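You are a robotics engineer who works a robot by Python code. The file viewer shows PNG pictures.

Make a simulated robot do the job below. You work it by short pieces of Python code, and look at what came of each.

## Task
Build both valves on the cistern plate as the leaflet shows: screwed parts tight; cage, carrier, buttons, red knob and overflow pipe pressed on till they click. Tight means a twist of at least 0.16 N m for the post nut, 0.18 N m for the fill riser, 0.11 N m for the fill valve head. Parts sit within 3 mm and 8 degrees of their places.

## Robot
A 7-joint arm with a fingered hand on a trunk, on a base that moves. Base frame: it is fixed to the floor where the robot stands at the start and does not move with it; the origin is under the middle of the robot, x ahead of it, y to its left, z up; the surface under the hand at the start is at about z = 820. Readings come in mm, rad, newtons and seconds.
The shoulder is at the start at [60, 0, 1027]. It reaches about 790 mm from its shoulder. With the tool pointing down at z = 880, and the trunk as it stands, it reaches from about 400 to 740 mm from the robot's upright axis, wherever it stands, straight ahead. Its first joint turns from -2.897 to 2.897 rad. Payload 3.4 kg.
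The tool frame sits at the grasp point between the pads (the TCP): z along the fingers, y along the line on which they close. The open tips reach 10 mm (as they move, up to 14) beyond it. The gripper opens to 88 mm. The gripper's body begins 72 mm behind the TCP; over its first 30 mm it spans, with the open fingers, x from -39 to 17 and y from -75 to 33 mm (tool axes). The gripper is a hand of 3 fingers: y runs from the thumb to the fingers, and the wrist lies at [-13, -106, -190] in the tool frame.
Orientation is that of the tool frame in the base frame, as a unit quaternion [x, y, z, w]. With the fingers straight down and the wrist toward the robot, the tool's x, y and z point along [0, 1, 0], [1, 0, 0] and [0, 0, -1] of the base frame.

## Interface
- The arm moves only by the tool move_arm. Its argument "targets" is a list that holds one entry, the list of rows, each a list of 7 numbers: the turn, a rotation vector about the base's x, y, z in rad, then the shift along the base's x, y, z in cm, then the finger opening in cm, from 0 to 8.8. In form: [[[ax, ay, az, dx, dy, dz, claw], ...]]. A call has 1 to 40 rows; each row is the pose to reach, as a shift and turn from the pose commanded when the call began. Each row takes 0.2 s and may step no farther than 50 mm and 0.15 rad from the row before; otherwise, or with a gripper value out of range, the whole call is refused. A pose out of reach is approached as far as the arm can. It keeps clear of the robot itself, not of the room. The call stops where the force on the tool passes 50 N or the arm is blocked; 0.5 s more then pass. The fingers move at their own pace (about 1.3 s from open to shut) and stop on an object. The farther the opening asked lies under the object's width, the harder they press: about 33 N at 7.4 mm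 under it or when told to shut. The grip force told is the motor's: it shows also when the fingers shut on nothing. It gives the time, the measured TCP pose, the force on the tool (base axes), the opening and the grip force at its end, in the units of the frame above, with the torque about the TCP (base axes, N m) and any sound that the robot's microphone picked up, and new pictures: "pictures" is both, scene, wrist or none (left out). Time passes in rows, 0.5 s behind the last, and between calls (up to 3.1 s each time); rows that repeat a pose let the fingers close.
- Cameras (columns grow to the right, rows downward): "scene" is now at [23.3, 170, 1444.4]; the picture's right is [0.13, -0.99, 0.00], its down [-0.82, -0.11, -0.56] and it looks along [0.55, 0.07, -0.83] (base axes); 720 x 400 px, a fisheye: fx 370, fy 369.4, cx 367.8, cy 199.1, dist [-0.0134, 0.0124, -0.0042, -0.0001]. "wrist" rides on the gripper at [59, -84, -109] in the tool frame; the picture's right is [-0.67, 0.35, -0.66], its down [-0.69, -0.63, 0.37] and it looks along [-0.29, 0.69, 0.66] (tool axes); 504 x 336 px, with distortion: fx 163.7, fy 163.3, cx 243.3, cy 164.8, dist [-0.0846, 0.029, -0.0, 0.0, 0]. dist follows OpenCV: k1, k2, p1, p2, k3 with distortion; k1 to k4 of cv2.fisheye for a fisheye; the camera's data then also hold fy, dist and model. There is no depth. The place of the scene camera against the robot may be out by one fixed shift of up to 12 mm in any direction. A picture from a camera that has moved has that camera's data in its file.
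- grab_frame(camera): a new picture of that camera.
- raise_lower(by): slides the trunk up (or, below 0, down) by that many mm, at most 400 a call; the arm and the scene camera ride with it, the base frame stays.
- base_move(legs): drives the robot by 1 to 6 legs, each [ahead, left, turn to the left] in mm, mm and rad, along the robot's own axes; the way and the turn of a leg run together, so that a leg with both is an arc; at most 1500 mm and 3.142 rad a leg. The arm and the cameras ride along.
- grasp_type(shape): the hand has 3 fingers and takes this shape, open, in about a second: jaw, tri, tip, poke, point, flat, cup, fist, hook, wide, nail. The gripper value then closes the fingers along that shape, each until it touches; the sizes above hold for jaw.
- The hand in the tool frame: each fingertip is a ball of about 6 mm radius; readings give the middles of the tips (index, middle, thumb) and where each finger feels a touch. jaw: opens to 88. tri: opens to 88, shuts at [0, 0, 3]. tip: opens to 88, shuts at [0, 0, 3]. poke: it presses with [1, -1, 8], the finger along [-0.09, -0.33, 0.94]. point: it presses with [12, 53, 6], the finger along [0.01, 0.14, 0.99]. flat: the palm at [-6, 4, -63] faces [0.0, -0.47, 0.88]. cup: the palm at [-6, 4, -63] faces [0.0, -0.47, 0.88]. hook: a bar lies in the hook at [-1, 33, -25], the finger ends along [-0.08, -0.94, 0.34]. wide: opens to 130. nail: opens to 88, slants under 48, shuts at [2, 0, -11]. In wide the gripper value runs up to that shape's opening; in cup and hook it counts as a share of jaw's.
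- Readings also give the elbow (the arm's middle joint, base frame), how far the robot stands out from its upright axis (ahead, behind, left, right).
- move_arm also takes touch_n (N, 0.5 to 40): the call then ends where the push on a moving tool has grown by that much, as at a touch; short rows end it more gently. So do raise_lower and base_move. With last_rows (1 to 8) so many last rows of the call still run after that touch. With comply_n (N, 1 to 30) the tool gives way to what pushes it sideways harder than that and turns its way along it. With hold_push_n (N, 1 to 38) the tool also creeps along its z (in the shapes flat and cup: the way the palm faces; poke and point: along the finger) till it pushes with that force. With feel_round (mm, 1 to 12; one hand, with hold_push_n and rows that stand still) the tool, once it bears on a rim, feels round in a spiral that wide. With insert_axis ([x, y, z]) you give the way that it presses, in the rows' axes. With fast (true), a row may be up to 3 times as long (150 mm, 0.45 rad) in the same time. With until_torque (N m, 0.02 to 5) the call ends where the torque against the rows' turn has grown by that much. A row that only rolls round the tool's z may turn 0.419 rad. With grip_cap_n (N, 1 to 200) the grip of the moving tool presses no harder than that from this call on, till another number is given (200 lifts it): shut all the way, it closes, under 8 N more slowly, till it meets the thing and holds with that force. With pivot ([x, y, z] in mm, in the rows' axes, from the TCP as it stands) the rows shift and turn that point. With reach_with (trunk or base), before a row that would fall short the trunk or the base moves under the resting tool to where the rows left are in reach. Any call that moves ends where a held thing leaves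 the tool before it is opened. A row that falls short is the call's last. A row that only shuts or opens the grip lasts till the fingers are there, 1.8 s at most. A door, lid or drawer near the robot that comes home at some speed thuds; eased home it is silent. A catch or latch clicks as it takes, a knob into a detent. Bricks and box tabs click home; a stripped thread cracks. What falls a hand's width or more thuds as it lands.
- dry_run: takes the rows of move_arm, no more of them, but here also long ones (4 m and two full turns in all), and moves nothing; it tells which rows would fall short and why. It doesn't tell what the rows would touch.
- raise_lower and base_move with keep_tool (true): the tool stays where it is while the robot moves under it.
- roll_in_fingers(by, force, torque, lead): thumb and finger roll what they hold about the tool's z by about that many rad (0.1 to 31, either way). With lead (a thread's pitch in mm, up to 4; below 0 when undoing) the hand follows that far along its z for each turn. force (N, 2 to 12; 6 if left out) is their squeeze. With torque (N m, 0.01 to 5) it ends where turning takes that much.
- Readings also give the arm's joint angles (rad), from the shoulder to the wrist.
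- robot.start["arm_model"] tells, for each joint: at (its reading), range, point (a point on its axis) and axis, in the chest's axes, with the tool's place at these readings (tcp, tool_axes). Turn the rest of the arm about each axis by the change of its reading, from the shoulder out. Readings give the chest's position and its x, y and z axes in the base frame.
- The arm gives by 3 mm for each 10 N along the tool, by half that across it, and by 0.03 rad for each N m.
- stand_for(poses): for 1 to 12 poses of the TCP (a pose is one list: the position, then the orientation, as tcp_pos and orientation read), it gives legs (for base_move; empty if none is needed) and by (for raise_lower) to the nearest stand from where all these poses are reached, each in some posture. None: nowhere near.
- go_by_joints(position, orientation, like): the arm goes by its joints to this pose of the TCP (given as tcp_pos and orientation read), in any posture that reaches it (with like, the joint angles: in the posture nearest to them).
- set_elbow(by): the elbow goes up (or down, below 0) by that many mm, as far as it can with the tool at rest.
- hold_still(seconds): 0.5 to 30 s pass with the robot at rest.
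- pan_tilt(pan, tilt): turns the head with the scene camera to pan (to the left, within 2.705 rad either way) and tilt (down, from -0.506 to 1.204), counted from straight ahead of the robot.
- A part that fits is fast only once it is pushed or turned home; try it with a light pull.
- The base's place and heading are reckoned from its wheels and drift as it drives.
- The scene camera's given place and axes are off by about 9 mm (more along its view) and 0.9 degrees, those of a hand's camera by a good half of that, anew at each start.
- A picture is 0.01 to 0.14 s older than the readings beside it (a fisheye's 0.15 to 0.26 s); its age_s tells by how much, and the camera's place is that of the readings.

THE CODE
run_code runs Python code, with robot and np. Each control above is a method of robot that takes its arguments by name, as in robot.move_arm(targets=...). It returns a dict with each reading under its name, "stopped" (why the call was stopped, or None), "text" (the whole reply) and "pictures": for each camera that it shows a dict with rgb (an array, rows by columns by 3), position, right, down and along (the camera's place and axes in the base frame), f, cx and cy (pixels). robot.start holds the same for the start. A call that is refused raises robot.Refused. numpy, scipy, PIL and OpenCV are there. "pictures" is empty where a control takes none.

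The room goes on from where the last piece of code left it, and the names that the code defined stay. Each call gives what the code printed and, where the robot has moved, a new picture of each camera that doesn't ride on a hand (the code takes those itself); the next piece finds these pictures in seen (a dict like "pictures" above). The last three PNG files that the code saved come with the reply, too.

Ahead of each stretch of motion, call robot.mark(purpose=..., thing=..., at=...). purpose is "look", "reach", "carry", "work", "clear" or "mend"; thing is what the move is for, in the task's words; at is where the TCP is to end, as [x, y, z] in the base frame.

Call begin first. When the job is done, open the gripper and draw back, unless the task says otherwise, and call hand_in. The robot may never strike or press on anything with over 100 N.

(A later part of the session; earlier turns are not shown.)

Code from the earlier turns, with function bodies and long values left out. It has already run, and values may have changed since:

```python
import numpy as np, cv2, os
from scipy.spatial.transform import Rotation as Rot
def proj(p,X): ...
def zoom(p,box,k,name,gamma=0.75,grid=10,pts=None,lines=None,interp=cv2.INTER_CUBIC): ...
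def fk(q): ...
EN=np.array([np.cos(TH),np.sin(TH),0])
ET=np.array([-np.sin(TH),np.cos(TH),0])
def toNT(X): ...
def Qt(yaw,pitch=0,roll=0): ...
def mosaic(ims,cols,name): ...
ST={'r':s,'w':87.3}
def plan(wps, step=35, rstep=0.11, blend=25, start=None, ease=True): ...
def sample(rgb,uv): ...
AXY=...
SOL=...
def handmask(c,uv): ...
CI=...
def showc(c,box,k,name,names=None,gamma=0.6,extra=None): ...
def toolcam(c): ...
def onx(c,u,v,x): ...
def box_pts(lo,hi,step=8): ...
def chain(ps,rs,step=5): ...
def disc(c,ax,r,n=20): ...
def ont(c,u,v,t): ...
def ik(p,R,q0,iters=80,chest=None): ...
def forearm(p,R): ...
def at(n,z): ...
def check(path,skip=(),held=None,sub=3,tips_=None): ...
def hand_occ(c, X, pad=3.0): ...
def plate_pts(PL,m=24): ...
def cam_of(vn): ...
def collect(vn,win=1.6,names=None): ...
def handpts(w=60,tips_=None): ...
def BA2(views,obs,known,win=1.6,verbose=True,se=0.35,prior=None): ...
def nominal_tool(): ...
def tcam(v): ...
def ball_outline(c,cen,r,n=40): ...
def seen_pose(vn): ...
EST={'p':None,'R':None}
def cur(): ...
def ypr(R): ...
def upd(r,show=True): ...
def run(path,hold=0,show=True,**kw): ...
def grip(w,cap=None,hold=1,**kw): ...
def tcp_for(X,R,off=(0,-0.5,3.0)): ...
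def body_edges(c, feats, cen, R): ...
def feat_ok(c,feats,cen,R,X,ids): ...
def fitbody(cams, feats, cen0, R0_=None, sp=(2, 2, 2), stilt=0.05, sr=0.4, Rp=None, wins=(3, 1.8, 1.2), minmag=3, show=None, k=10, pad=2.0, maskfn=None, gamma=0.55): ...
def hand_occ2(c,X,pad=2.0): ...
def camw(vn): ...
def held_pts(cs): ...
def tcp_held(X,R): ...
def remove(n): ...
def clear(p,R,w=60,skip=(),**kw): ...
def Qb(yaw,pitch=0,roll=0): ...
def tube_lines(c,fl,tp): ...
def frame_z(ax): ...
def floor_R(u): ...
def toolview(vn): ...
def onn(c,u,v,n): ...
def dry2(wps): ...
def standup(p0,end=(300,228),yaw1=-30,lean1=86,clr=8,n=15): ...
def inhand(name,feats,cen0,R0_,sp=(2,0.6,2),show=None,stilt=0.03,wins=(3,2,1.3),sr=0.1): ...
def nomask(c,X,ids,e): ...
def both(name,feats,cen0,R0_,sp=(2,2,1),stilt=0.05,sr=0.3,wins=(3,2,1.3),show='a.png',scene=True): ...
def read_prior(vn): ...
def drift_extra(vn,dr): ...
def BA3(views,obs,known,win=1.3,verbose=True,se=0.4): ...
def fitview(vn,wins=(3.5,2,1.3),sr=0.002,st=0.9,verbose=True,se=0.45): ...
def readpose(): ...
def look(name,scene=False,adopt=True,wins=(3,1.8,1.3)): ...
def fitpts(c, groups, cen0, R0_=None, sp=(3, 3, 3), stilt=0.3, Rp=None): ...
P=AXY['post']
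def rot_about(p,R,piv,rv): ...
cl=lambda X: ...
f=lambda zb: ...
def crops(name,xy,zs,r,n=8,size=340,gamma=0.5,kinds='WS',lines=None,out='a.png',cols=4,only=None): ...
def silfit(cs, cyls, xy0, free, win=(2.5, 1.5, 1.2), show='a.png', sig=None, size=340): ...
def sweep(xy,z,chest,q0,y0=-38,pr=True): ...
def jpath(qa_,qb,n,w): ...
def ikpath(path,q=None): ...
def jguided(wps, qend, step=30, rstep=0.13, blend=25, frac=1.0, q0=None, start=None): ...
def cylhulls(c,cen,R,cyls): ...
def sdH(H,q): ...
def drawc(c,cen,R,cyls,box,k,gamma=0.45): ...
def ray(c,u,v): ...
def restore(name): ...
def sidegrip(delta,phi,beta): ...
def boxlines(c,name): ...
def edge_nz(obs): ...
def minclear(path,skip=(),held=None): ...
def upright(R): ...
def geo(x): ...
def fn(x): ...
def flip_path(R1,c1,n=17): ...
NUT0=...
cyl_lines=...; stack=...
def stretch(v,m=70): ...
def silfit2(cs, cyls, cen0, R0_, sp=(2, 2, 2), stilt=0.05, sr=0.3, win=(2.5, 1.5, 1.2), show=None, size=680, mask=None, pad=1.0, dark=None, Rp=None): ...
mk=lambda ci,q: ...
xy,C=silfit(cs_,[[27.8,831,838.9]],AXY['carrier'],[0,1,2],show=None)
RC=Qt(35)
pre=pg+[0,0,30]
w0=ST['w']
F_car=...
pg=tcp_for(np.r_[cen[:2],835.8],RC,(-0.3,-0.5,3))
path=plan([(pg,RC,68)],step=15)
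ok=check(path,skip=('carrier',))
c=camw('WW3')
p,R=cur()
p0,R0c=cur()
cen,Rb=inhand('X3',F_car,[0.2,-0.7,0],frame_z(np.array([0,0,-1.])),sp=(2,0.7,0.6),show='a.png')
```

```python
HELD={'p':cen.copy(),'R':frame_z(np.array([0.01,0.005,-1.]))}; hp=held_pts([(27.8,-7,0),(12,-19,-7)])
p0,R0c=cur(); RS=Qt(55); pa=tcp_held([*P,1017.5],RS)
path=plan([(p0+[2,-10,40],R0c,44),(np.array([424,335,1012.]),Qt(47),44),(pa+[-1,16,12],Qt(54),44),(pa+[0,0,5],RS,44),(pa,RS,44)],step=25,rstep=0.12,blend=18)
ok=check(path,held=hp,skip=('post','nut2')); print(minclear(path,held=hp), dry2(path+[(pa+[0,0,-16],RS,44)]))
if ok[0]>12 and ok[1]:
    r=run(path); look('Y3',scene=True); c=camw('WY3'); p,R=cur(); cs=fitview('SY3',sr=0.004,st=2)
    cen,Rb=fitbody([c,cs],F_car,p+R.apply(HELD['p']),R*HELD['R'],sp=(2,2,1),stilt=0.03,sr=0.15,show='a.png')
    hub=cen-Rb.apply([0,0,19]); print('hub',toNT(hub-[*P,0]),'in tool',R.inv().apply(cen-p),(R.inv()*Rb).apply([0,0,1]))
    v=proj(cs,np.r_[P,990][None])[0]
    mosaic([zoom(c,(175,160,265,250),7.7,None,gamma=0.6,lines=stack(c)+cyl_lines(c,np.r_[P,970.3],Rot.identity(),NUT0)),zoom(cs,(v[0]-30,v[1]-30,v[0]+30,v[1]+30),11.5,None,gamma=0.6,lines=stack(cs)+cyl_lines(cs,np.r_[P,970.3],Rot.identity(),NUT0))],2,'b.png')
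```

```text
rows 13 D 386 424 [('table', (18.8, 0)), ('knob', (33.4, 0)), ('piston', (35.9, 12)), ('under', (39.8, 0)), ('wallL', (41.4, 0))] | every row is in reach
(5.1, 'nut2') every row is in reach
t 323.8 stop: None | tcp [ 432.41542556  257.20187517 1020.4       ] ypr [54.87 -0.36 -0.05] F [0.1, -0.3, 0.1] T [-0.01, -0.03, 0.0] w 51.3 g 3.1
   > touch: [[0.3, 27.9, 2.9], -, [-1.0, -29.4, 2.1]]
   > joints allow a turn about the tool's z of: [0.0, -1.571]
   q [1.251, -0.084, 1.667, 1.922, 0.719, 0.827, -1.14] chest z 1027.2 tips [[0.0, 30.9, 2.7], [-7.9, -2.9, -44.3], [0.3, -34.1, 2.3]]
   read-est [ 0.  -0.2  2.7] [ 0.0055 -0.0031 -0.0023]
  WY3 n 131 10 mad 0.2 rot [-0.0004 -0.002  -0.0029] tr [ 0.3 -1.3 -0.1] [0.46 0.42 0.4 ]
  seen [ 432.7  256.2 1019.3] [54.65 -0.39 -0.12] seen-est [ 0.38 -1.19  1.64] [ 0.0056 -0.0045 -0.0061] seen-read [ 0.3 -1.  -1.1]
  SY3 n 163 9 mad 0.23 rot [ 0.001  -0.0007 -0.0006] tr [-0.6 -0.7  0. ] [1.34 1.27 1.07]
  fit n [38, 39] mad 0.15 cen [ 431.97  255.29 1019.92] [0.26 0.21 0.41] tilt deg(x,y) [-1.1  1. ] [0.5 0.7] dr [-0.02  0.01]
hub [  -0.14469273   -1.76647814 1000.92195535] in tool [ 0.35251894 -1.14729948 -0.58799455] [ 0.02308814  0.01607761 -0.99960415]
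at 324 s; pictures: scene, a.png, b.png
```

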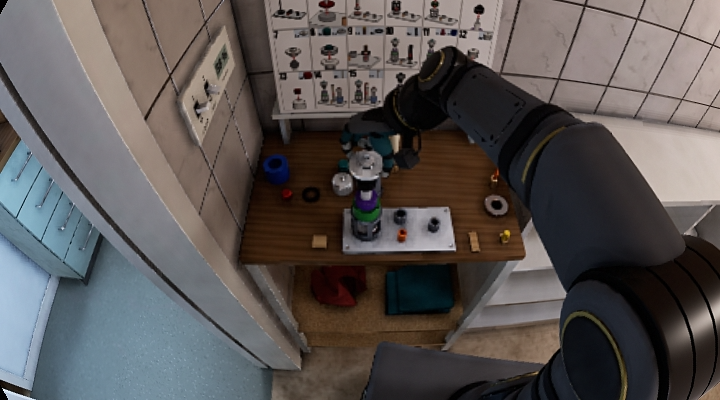

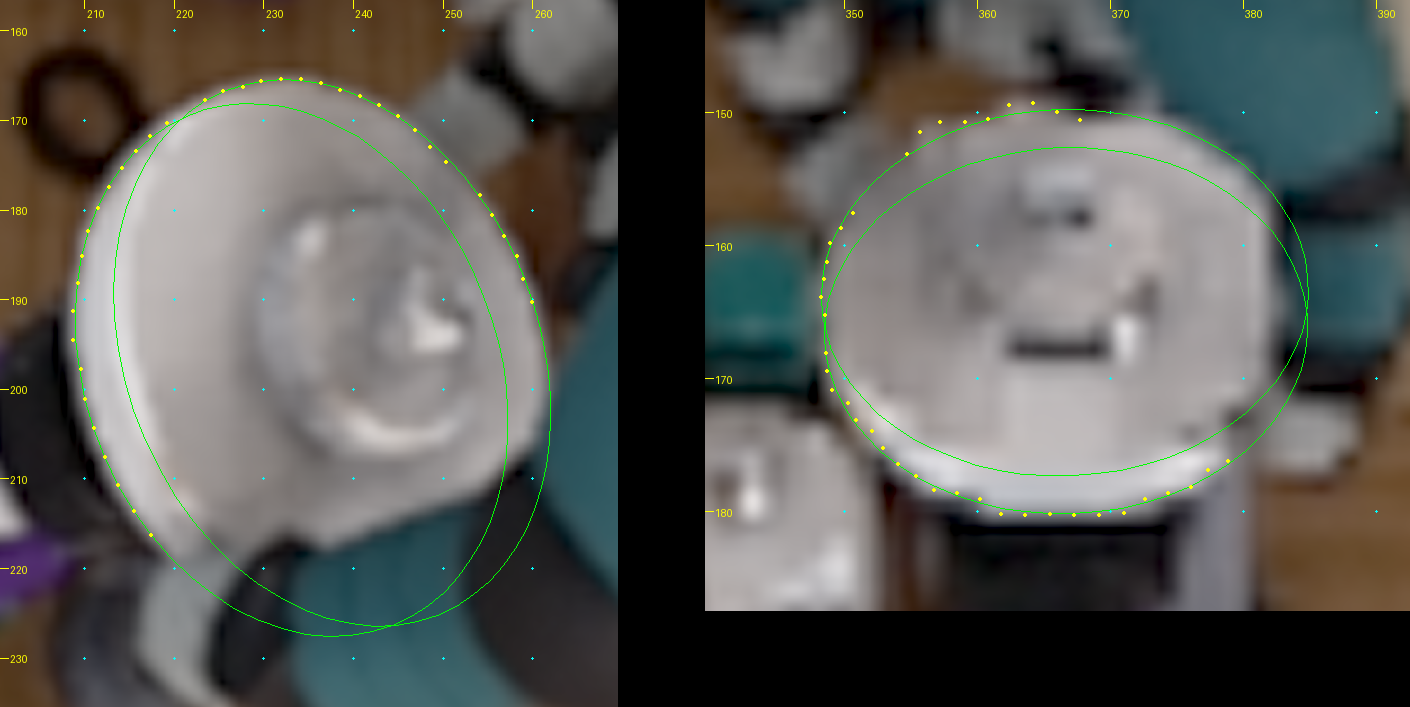

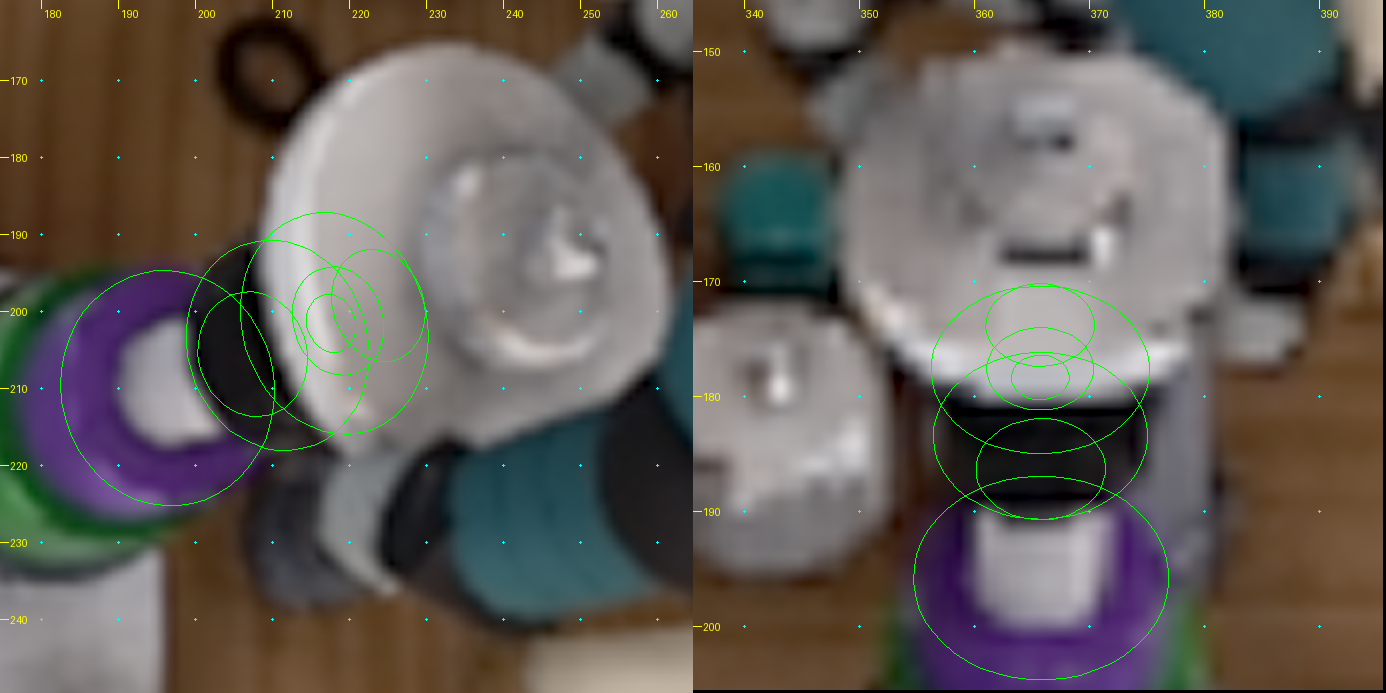

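```python
p0,R0c=cur(); s=1.6*ET+0.2*EN
r=run([(p0+s+[0,0,-d],R0c,44) for d in (2.5,4.5,6,7.5,9,10.5,12,13.5,15,16.5,18)],touch_n=2.2)
look('Z3',scene=True); c=camw('WZ3'); p,R=cur(); cs=fitview('SZ3',sr=0.004,st=2)
cen,Rb=fitbody([c,cs],F_car,p+R.apply(HELD['p']),R*HELD['R'],sp=(2,2,1),stilt=0.1,sr=0.15,show='a.png')
hub=cen-Rb.apply([0,0,19]); print('hub',toNT(hub-[*P,0]),'in tool',R.inv().apply(cen-p),(R.inv()*Rb).apply([0,0,1]))
```

```text
t 325.3 stop: stopped in row 5: the force on the tool changed by as much as was asked; the commanded pose now lies on the row's line, as far along as the tool got | tcp [ 433.41542556  259.50187517 1013.7       ] ypr [54.76 -0.36 -0.04] F [-0.7, -0.7, -0.8] T [-0.01, -0.02, 0.01] w 51.0 g 2.8
   > touch: [[0.2, 26.3, 3.8], -, [-1.0, -30.6, 2.5]]
   > joints allow a turn about the tool's z of: [0.524, -1.571]
   > stopped in row 5: the force on the tool changed by as much as was asked; the commanded pose now lies on the row's line, as far along as the tool got
   q [1.293, -0.112, 1.702, 1.932, 0.763, 0.826, -1.169] chest z 1027.1 tips [[0.6, 30.6, 3.6], [-7.9, -2.9, -44.3], [0.3, -34.1, 2.3]]
  WZ3 n 126 9 mad 0.19 rot [-0.0001  0.     -0.0029] tr [-0.6 -1.2  0.4] [0.46 0.42 0.4 ]
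  seen [ 432.7  257.4 1013.4] [54.54 -0.32 -0.05] seen-est [-0.69 -2.13 -0.25] [-0.0007  0.0001 -0.0037] seen-read [-0.7 -2.1 -0.3]
  SZ3 n 160 9 mad 0.21 rot [ 0.0008 -0.0005 -0.0016] tr [-0.7 -0.4 -0. ] [1.33 1.27 1.07]
  fit n [39, 38] mad 0.23 cen [ 431.45  255.5  1014.1 ] [0.3  0.27 0.51] tilt deg(x,y) [1.8 0.5] [0.6 0.8] dr [-0.04 -0.15]
hub [ -1.53372315  -1.06874445 995.1062622 ] in tool [ 0.45222547 -2.21616792 -0.66052929] [-0.02684814  0.02678987 -0.99928048]
at 325 s; pictures: scene, a.png
```

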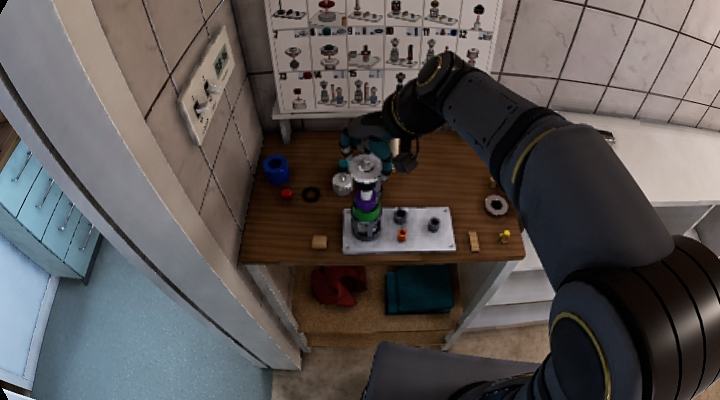

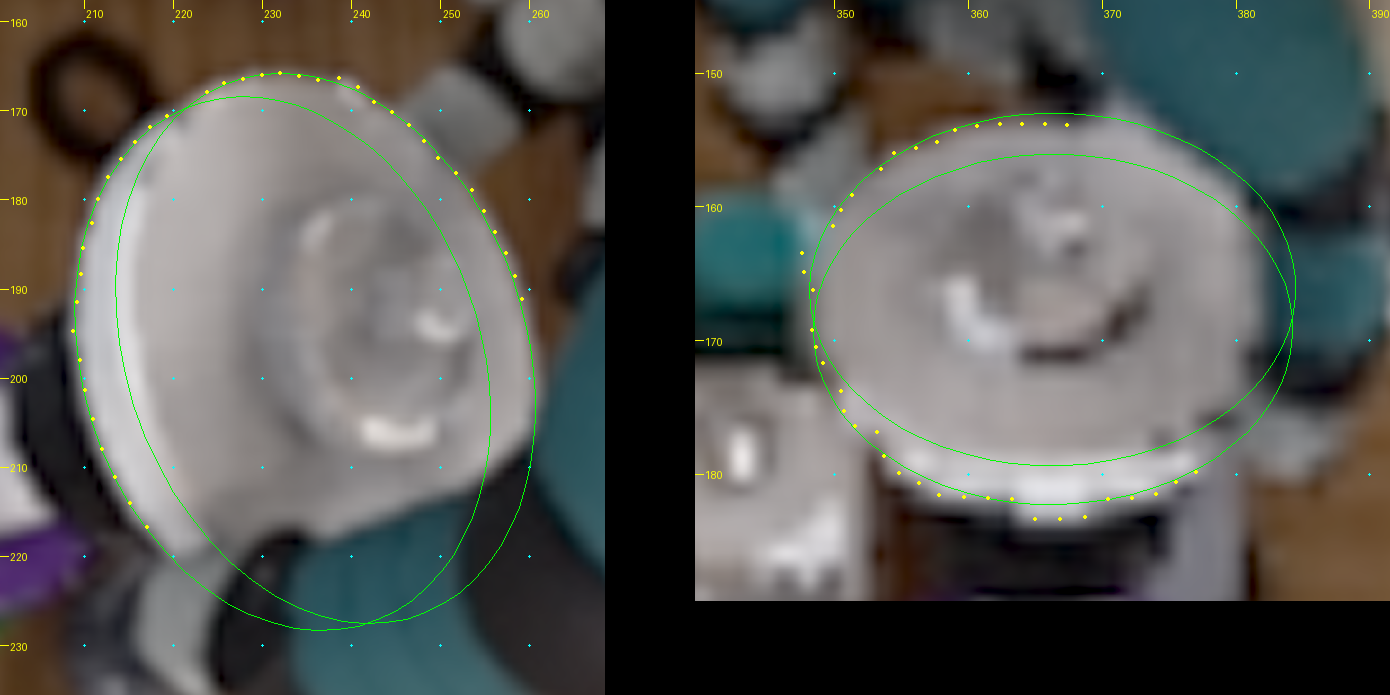

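```python
for vn in ('WY3','WZ3'):
    c=camw(vn); p,R=seen_pose(vn); print(vn)
    cen,Rb=fitbody([c],F_car+[('rim',4.7,12,'near')],p+R.apply(HELD['p']),R*HELD['R'],sp=(2,2,0.3),stilt=0.1,sr=0.1,show='a.png')
    hub=cen-Rb.apply([0,0,19]); print('  top',toNT(cen-[*P,0]).round(2),'hub',toNT(hub-[*P,0]).round(2),'in tool',R.inv().apply(cen-p).round(2),(R.inv()*Rb).apply([0,0,1]).round(3))
    hid=lambda c_,X,ids,e: sdH(cylhulls(c_,cen,Rb,[(28.5,-7,0)]),e)>1
    t1,_=fitbody([c],[('rim',0,15.0,'near'),('side',1,8,15.0)],[*P,970.3],sp=(2,2,0.3),stilt=0.003,sr=0.2,maskfn=hid,show='b.png'); print('  nut',toNT(t1-[*P,0])[:2].round(2))
    t1,_=fitbody([c],[('rim',0,9.3,'near'),('rim',0,19,'near')],[*P,937],sp=(2,2,0.3),stilt=0.003,sr=0.3,maskfn=hid); print('  tube/purple',toNT(t1-[*P,0])[:2].round(2))
```

```text
WY3
  fit n [49] mad 0.11 cen [ 432.32  255.75 1019.09] [0.21 0.21 0.29] tilt deg(x,y) [-1.4  0.5] [0.5 0.6] dr [-0.01 -0.03  0.14]
  top [   0.01   -0.97 1019.09] hub [   0.41   -1.25 1000.1 ] in tool [ 0.21 -0.59  0.24] [ 0.024  0.006 -1.   ]
  fit n [23] mad 0.16 cen [431.81 256.57 970.35] [0.33 0.23 0.3 ] tilt deg(x,y) [0. 0.] [0.2 0.2] dr [0.21 0.13]
  nut [-0.31 -0.07]
  fit n [37] mad 0.52 cen [433.47 257.82 937.02] [0.37 0.23 0.3 ] tilt deg(x,y) [0. 0.] [0.2 0.2] dr [ 0.61 -0.2 ]
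  tube/purple [1.58 0.79]
WZ3
  fit n [48] mad 0.2 cen [ 432.15  256.08 1013.31] [0.21 0.21 0.29] tilt deg(x,y) [1.4 0.3] [0.5 0.6] dr [0.01 0.01 0.03]
  top [  -0.09   -0.61 1013.31] hub [ -0.57  -0.6  994.32] in tool [ 0.03 -1.42  0.13] [-0.022  0.02  -1.   ]
  fit n [19] mad 0.18 cen [431.72 256.64 970.29] [0.3  0.23 0.3 ] tilt deg(x,y) [ 0. -0.] [0.2 0.2] dr [-0.03  0.  ]
  nut [-0.38  0.02]
  fit n [26] mad 0.17 cen [432.27 256.46 937.01] [0.31 0.23 0.3 ] tilt deg(x,y) [0. 0.] [0.2 0.2] dr [-0.31  0.4 ]
  tube/purple [ 0.12 -0.27]
at 325 s; pictures: a.png, b.png
```

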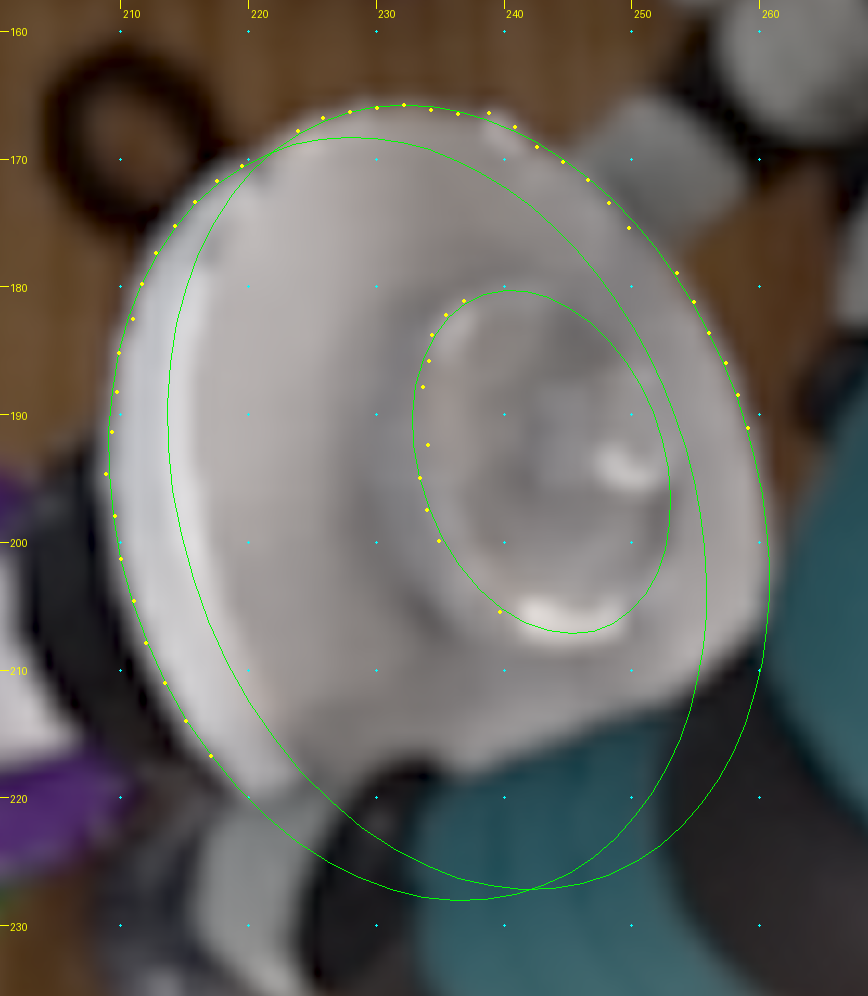

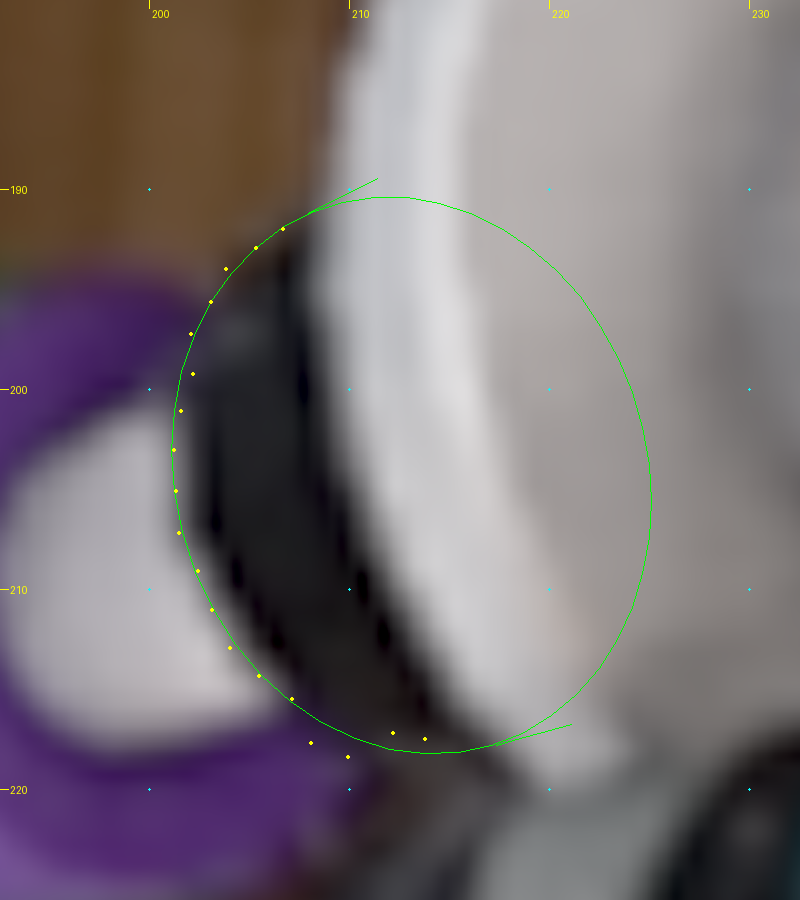

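```python
p0,R0c=cur(); s=R0c.apply([0.1,0.8,0])
r=run([(p0+s+[0,0,-d],R0c,44) for d in (0,1.2,2.5,4,5.5,7,8.5,10,11.5)],touch_n=2.5)
def carfit(name):
    global c,cen,Rb
    look(name,scene=True); c=camw('W'+name); p,R=cur()
    cen,Rb=fitbody([c],F_car+[('rim',4.7,12,'near')],p+R.apply(HELD['p']),R*HELD['R'],sp=(1,1,1),stilt=0.1,sr=0.1,show='a.png')
    hub=cen-Rb.apply([0,0,19]); print('  top',toNT(cen-[*P,0]).round(2),'hub',toNT(hub-[*P,0]).round(2),'in tool',R.inv().apply(cen-p).round(2),(R.inv()*Rb).apply([0,0,1]).round(3))
carfit('A4')
```

```text
t 326.8 stop: stopped in row 5: the force on the tool changed by as much as was asked; the commanded pose now lies on the row's line, as far along as the tool got | tcp [ 433.91542556  259.00187517 1012.7       ] ypr [54.76 -0.36 -0.04] F [-0.5, -1.7, 0.6] T [-0.06, 0.01, -0.01] w 50.7 g 2.8
   > touch: [[-0.6, 24.8, 3.3], -, [-1.3, -29.7, 2.2]]
   > joints allow a turn about the tool's z of: [0.524, -1.571]
   > stopped in row 5: the force on the tool changed by as much as was asked; the commanded pose now lies on the row's line, as far along as the tool got
   q [1.309, -0.124, 1.714, 1.929, 0.777, 0.833, -1.178] chest z 1027.3 tips [[0.2, 28.5, 3.0], [-7.9, -2.9, -44.3], [0.1, -34.8, 2.9]]
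  WA4 n 130 10 mad 0.27 rot [-0.0005  0.0001 -0.0014] tr [-0.2 -0.9  0.5] [0.46 0.42 0.4 ]
  seen [ 433.   258.  1013.4] [54.64 -0.31 -0.02] seen-est [-0.92 -1.02  0.74] [-0.0007  0.0007 -0.0021] seen-read [-0.9 -1.   0.7]
  fit n [50] mad 0.12 cen [ 432.04  256.22 1013.35] [0.39 0.39 0.64] tilt deg(x,y) [0.1 1.1] [0.5 0.6] dr [ 0.02 -0.01  0.05]
  top [  -0.17   -0.46 1013.35] hub [ -0.3   -0.81 994.36] in tool [ 0.21 -2.    0.07] [ 0.005  0.025 -1.   ]
at 327 s; pictures: scene, a.png
```

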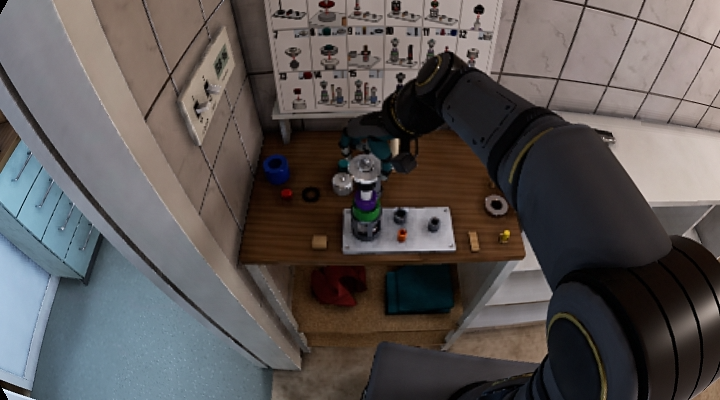

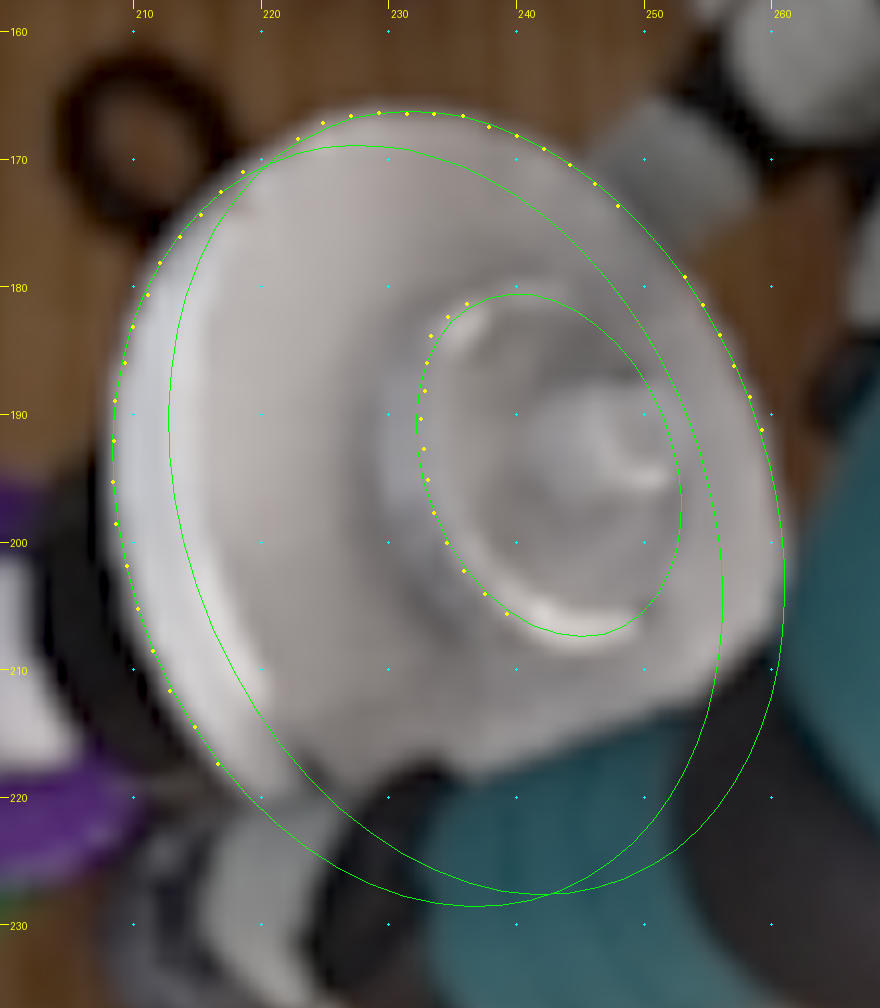

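```python
r=upd(robot.hold_still(seconds=0.6)); p,R=cur(); F=np.array(r['ft_force']); print('F in tool',R.inv().apply(F).round(2))
cs=fitview('SA4',sr=0.004,st=2); v=proj(cs,np.r_[P,1000][None])[0]
zoom(cs,(v[0]-25,v[1]-25,v[0]+25,v[1]+25),16,'a.png',gamma=0.6,lines=cyl_lines(cs,np.r_[P,970.3],Rot.identity(),NUT0)[:2]+cyl_lines(cs,np.r_[P,1013.3],Rot.identity(),[(27.8,-6.7,0)]))
```

```text
t 327.4 stop: None | tcp [ 434.01542556  259.00187517 1012.8       ] ypr [54.76 -0.36 -0.04] F [-0.8, -2.0, 0.4] T [-0.02, 0.02, -0.02] w 50.7 g 3.0
   > mean force: [-0.97, -1.35, -0.01]
   > touch: [[0.6, 24.5, 3.0], -, [-0.6, -29.9, 2.5]]
   q [1.311, -0.124, 1.714, 1.929, 0.778, 0.833, -1.178] chest z 1027.4 tips [[0.2, 28.5, 3.0], [-7.9, -2.9, -44.3], [0.1, -34.8, 2.9]]
F in tool [-0.03 -2.15 -0.41]
  SA4 n 160 9 mad 0.22 rot [ 0.0008 -0.0006 -0.0017] tr [-0.7 -0.3 -0. ] [1.33 1.27 1.07]
at 327 s; pictures: scene, a.png
```

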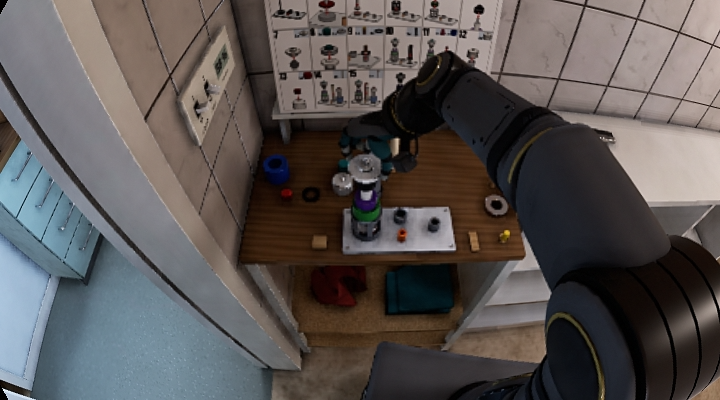

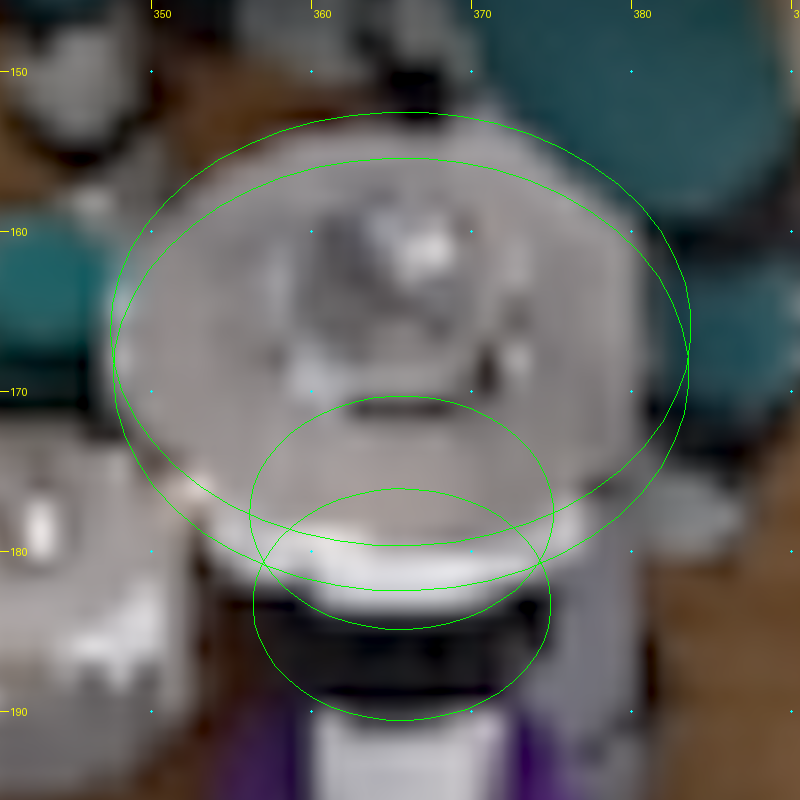

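```python
p0,R0c=cur(); s=R0c.apply([0,-1.4,0])
robot.mark(purpose='work',thing='carrier',at=[float(v) for v in p0+s-[0,0,9]])
r=run([(p0+s+[0,0,-d],R0c,44) for d in (0,1.2,2.5,4,5.5,7,8.5,10,11.5,13)],touch_n=7,grip_cap_n=10)
carfit('B4')
```

```text
t 329.1 stop: stopped in row 6: the force on the tool changed by as much as was asked; the commanded pose now lies on the row's line, as far along as the tool got | tcp [ 432.71542556  258.50187517 1011.        ] ypr [54.76 -0.34  0.07] F [1.3, 0.2, 1.7] T [0.0, 0.02, 0.01] w 49.1 g 9.8
   > touch: [[-0.3, 25.5, 2.7], -, [-0.8, -30.0, 1.8]]
   > joints allow a turn about the tool's z of: [0.524, -1.745]
   > stopped in row 6: the force on the tool changed by as much as was asked; the commanded pose now lies on the row's line, as far along as the tool got
   q [1.304, -0.117, 1.709, 1.937, 0.777, 0.824, -1.182] chest z 1027.3 tips [[0.2, 28.5, 3.0], [-8.1, -1.6, -49.0], [-0.1, -33.0, 2.0]]
  WB4 n 122 9 mad 0.19 rot [ 0.0001 -0.0008 -0.0022] tr [ 0.1 -1.5  0.1] [0.46 0.41 0.39]
  seen [ 433.1  257.1 1011.7] [54.57 -0.36  0.  ] seen-est [ 0.4  -1.41  0.7 ] [-0.0001 -0.0012 -0.0032] seen-read [ 0.4 -1.4  0.7]
  fit n [47] mad 0.08 cen [ 432.96  256.14 1011.74] [0.38 0.37 0.59] tilt deg(x,y) [ 2.  -0.9] [0.4 0.7] dr [ 0.03 -0.04  0.06]
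  top [   0.71   -0.74 1011.74] hub [  0.14  -0.31 992.75] in tool [-0.23 -0.94 -0.04] [-0.038  0.005 -0.999]
at 329 s; pictures: scene, a.png
```

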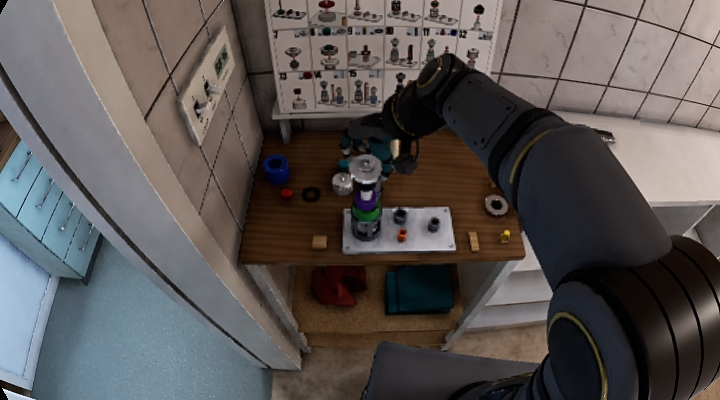

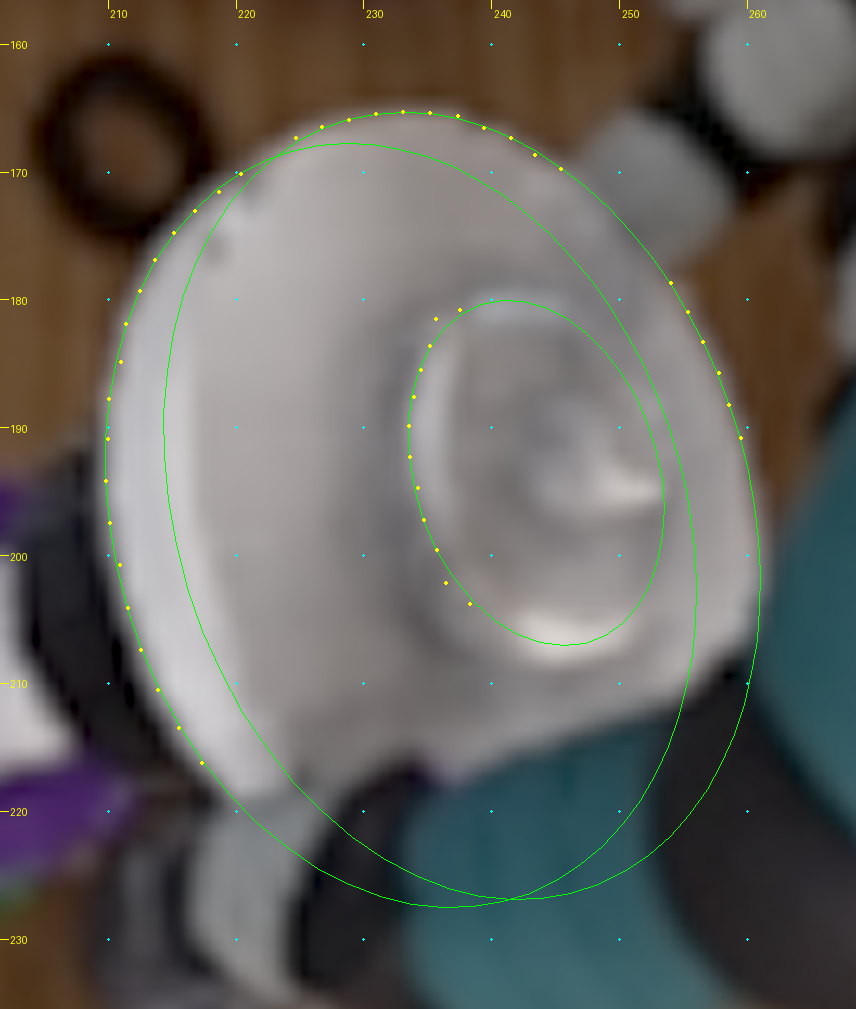

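```python
p0,R0c=cur(); s=R0c.apply([1.1,0.1,0])
r=run([(p0+[0,0,0.9]+0.2*s,R0c,44),(p0+[0,0,0.9]+s,R0c,44)]+[(p0+s+[0,0,-d],R0c,44) for d in (0,1,2,3.5,5,6.5,8,9.5,11)],touch_n=7)
carfit('C4'); print('F in tool',cur()[1].inv().apply(r['ft_force']).round(1))
```

```text
t 331.3 stop: stopped in row 8: the force on the tool changed by as much as was asked; the commanded pose now lies on the row's line, as far along as the tool got | tcp [ 432.21542556  258.60187517 1010.8       ] ypr [54.76 -0.34  0.07] F [0.2, -2.1, 2.7] T [-0.02, -0.01, 0.04] w 49.0 g 9.8
   > touch: [[0.6, 25.6, 3.2], -, [-0.9, -29.1, 2.0]]
   > joints allow a turn about the tool's z of: [0.349, -1.745]
   > stopped in row 8: the force on the tool changed by as much as was asked; the commanded pose now lies on the row's line, as far along as the tool got
   q [1.3, -0.119, 1.707, 1.939, 0.777, 0.822, -1.182] chest z 1027.3 tips [[0.2, 28.5, 3.0], [-8.1, -1.6, -49.0], [-1.8, -33.7, 2.5]]
  WC4 n 128 9 mad 0.24 rot [-0.0006 -0.0004 -0.0028] tr [-0.3 -1.7  0.6] [0.45 0.42 0.39]
  seen [ 432.   257.5 1011.4] [54.53 -0.31 -0.03] seen-est [-0.2  -1.14  0.57] [-0.001  -0.0014 -0.004 ] seen-read [-0.2 -1.1  0.6]
  fit n [47] mad 0.12 cen [ 431.84  256.5  1011.48] [0.38 0.35 0.59] tilt deg(x,y) [-0.6  0.3] [0.4 0.7] dr [ 0.03 -0.04  0.04]
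  top [  -0.3    -0.14 1011.48] hub [ -0.13  -0.29 992.48] in tool [-0.21 -0.96 -0.12] [ 0.011  0.007 -1.   ]
F in tool [-1.  -1.8 -2.7]
at 331 s; pictures: scene, a.png
```

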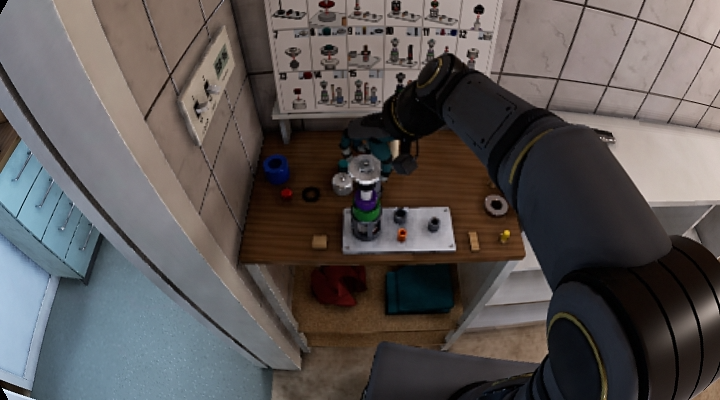

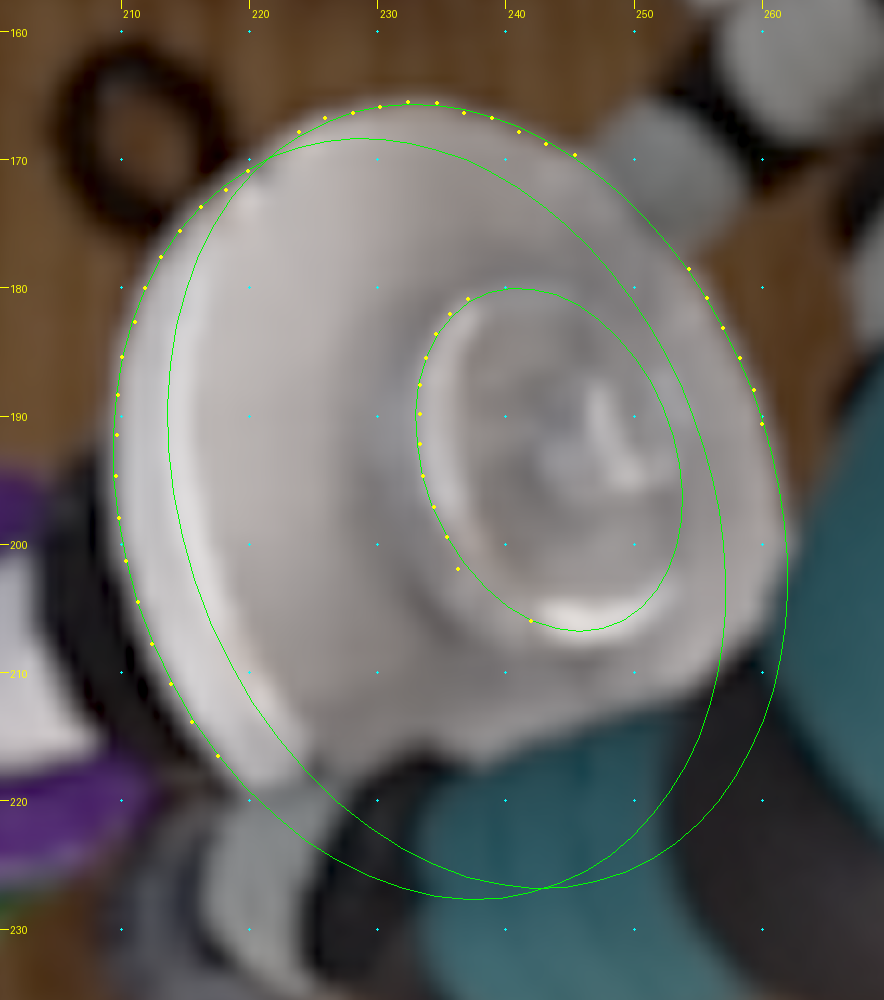

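```python
p0,R0c=cur(); s=R0c.apply([-0.2,-0.5,0])
r=run([(p0+s+[0,0,-d],R0c,42) for d in (0,0.8,2,3.5,5,6.5,8,9.5,11,12.5)],touch_n=15,grip_cap_n=22)
carfit('D4'); print('F in tool',cur()[1].inv().apply(r['ft_force']).round(1))
```

```text
t 334.1 stop: None | tcp [ 431.91542556  259.90187517 1004.4       ] ypr [54.51 -0.58  0.  ] F [0.0, -0.5, 13.0] T [-0.02, -0.02, -0.02] w 46.5 g 18.9
   > touch: [[0.4, 25.7, 3.3], -, [-0.8, -28.1, 2.1]]
   > joints allow a turn about the tool's z of: [0.0, -1.745]
   > heard: snap
   q [1.34, -0.14, 1.738, 1.957, 0.822, 0.812, -1.223] chest z 1027.3 tips [[0.2, 28.5, 3.0], [-8.1, -1.6, -49.0], [-1.8, -33.7, 2.5]]
   read-est [-0.1  3.   5.5] [ 0.0046 -0.0013 -0.0003]
  WD4 n 126 9 mad 0.17 rot [-0.0023 -0.0009 -0.0015] tr [ 1.3 -1.5  0.1] [0.45 0.4  0.39]
  seen [ 432.3  257.2 1003.8] [54.45 -0.45 -0.11] seen-est [0.25 0.3  4.9 ] [ 0.0016 -0.0022 -0.0014] seen-read [ 0.3 -2.7 -0.6]
  fit n [45] mad 0.1 cen [ 432.65  256.86 1005.24] [0.45 0.43 0.69] tilt deg(x,y) [-0.6 -0.1] [0.5 0.7] dr [-0.03  0.03  0.  ]
  top [   0.58    0.04 1005.24] hub [  0.77   0.01 986.24] in tool [-0.51 -0.17 -1.48] [ 0.007  0.003 -1.   ]
F in tool [ -0.2  -0.4 -13. ]
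at 334 s; pictures: scene, a.png
```

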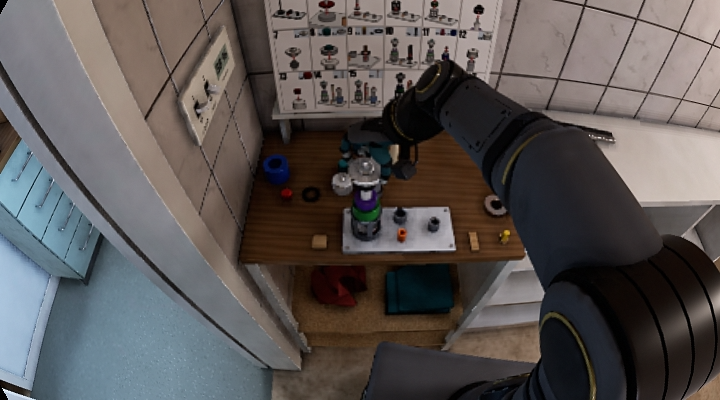

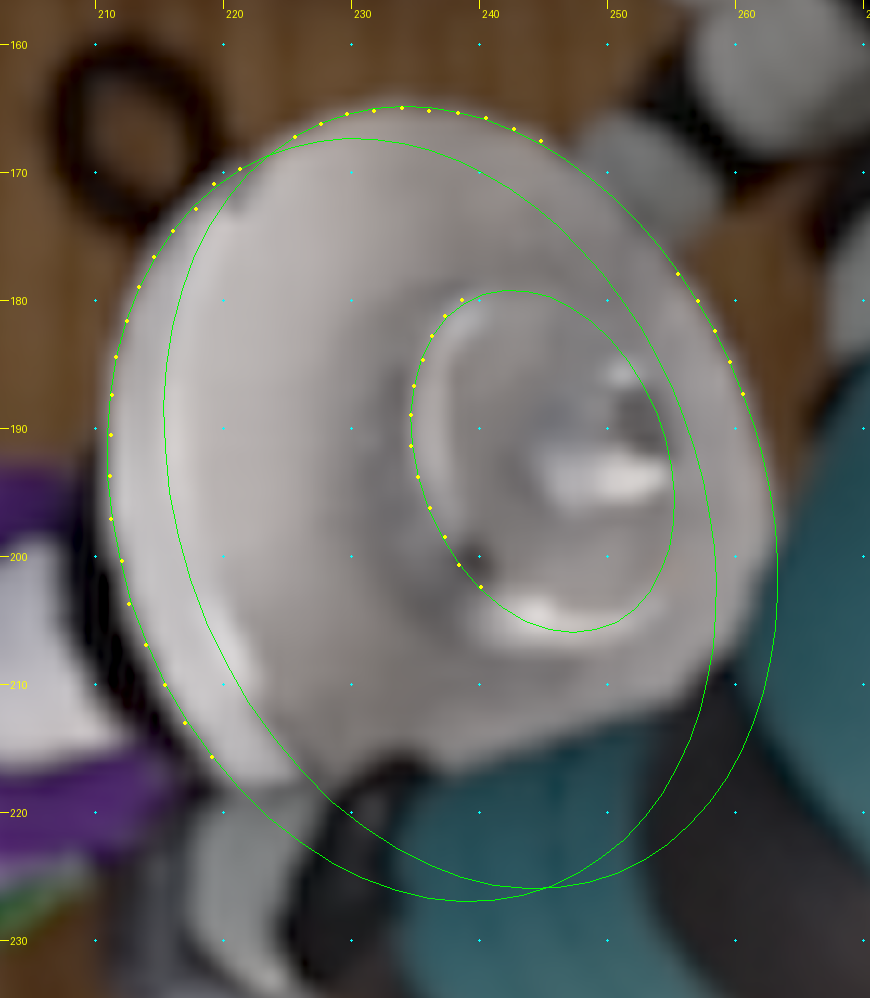

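```python
EST['p']=EST['p']-[0,0,4.5]; p0,R0c=cur()
r=run([(p0+[0,0,d],R0c,42) for d in (2.5,4.5,5.5)])
SOL['carrier2']=[(28,998.5,1005.5),(12,985,1010.2),(3.6,1010,1017)]; AXY['carrier2']=P.copy()
for yaw in (-20,0,10,20,35,50):
    R=Qt(yaw); pg=tcp_for(at('chrome',828),R,(0,0,3)); print(yaw,clear(pg,R,64,skip=('chrome','table'),top=4))
print(CI['chrome_i'],CI['chrome_o'])
```

```text
t 335.0 stop: None | tcp [ 432.61542556  258.20187517 1005.1       ] ypr [54.76 -0.36 -0.04] F [-0.1, -0.3, 2.9] T [0.01, 0.01, -0.04] w 45.9 g 17.3
   > touch: [[0.1, 25.3, 3.2], -, [-1.1, -28.6, 2.3]]
   > joints allow a turn about the tool's z of: [0.0, -1.745]
   q [1.328, -0.133, 1.728, 1.953, 0.808, 0.815, -1.213] chest z 1026.7 tips [[0.2, 28.5, 3.0], [-8.1, -1.6, -49.0], [-0.3, -32.9, 1.8]]
   read-est [0.4 1.  0.3] [-0.0009  0.0017  0.0054]
-20 ([('hookbase', 12.6), ('shelf', 14.8), ('under', 22.5), ('yellow', 32.6)], 340)
0 ([('hookbase', 13.6), ('shelf', 18.8), ('under', 22.5), ('yellow', 28.8)], 348)
10 ([('hookbase', 16.8), ('shelf', 18.4), ('under', 22.5), ('yellow', 29.9)], 357)
20 ([('hookbase', 17.8), ('shelf', 18.7), ('under', 22.5), ('yellow', 32.8)], 370)
35 ([('hookbase', 12.6), ('shelf', 18.6), ('under', 22.5), ('yellow', 39.7)], 394)
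50 ([('hookbase', 11.4), ('shelf', 18.8), ('under', 22.5), ('yellow', 48.4)], 421)
['chrome', 832.9950360157151, 12.507424543131815] ['chrome', 833.2434684031183, 25.908536781765036]
at 335 s; pictures: scene
```

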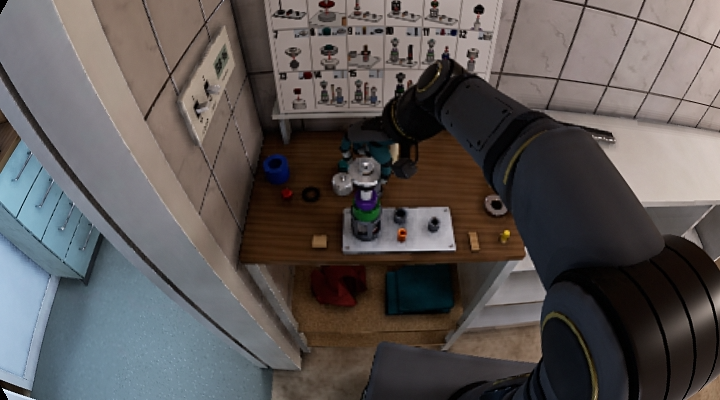

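```python
p0,R0c=cur(); r=run([(p0+[0,0,d],R0c,42) for d in (1.7,3.2)])
```

```text
t 336.1 stop: None | tcp [ 431.61542556  257.70187517 1005.1       ] ypr [54.76 -0.47 -0.02] F [-0.6, 0.1, -2.3] T [0.0, -0.01, 0.01] w 46.1 g 18.7
   > touch: [[-0.7, 25.6, 3.2], -, [-0.7, -28.7, 3.5]]
   > joints allow a turn about the tool's z of: [0.524, -1.745]
   q [1.311, -0.122, 1.716, 1.955, 0.794, 0.812, -1.203] chest z 1026.8 tips [[-0.4, 28.7, 3.3], [-8.1, -1.6, -49.0], [-0.7, -32.4, 2.9]]
   read-est [-0.6  0.5 -2.9] [0.001  0.0013 0.0054]
at 336 s; pictures: scene
```

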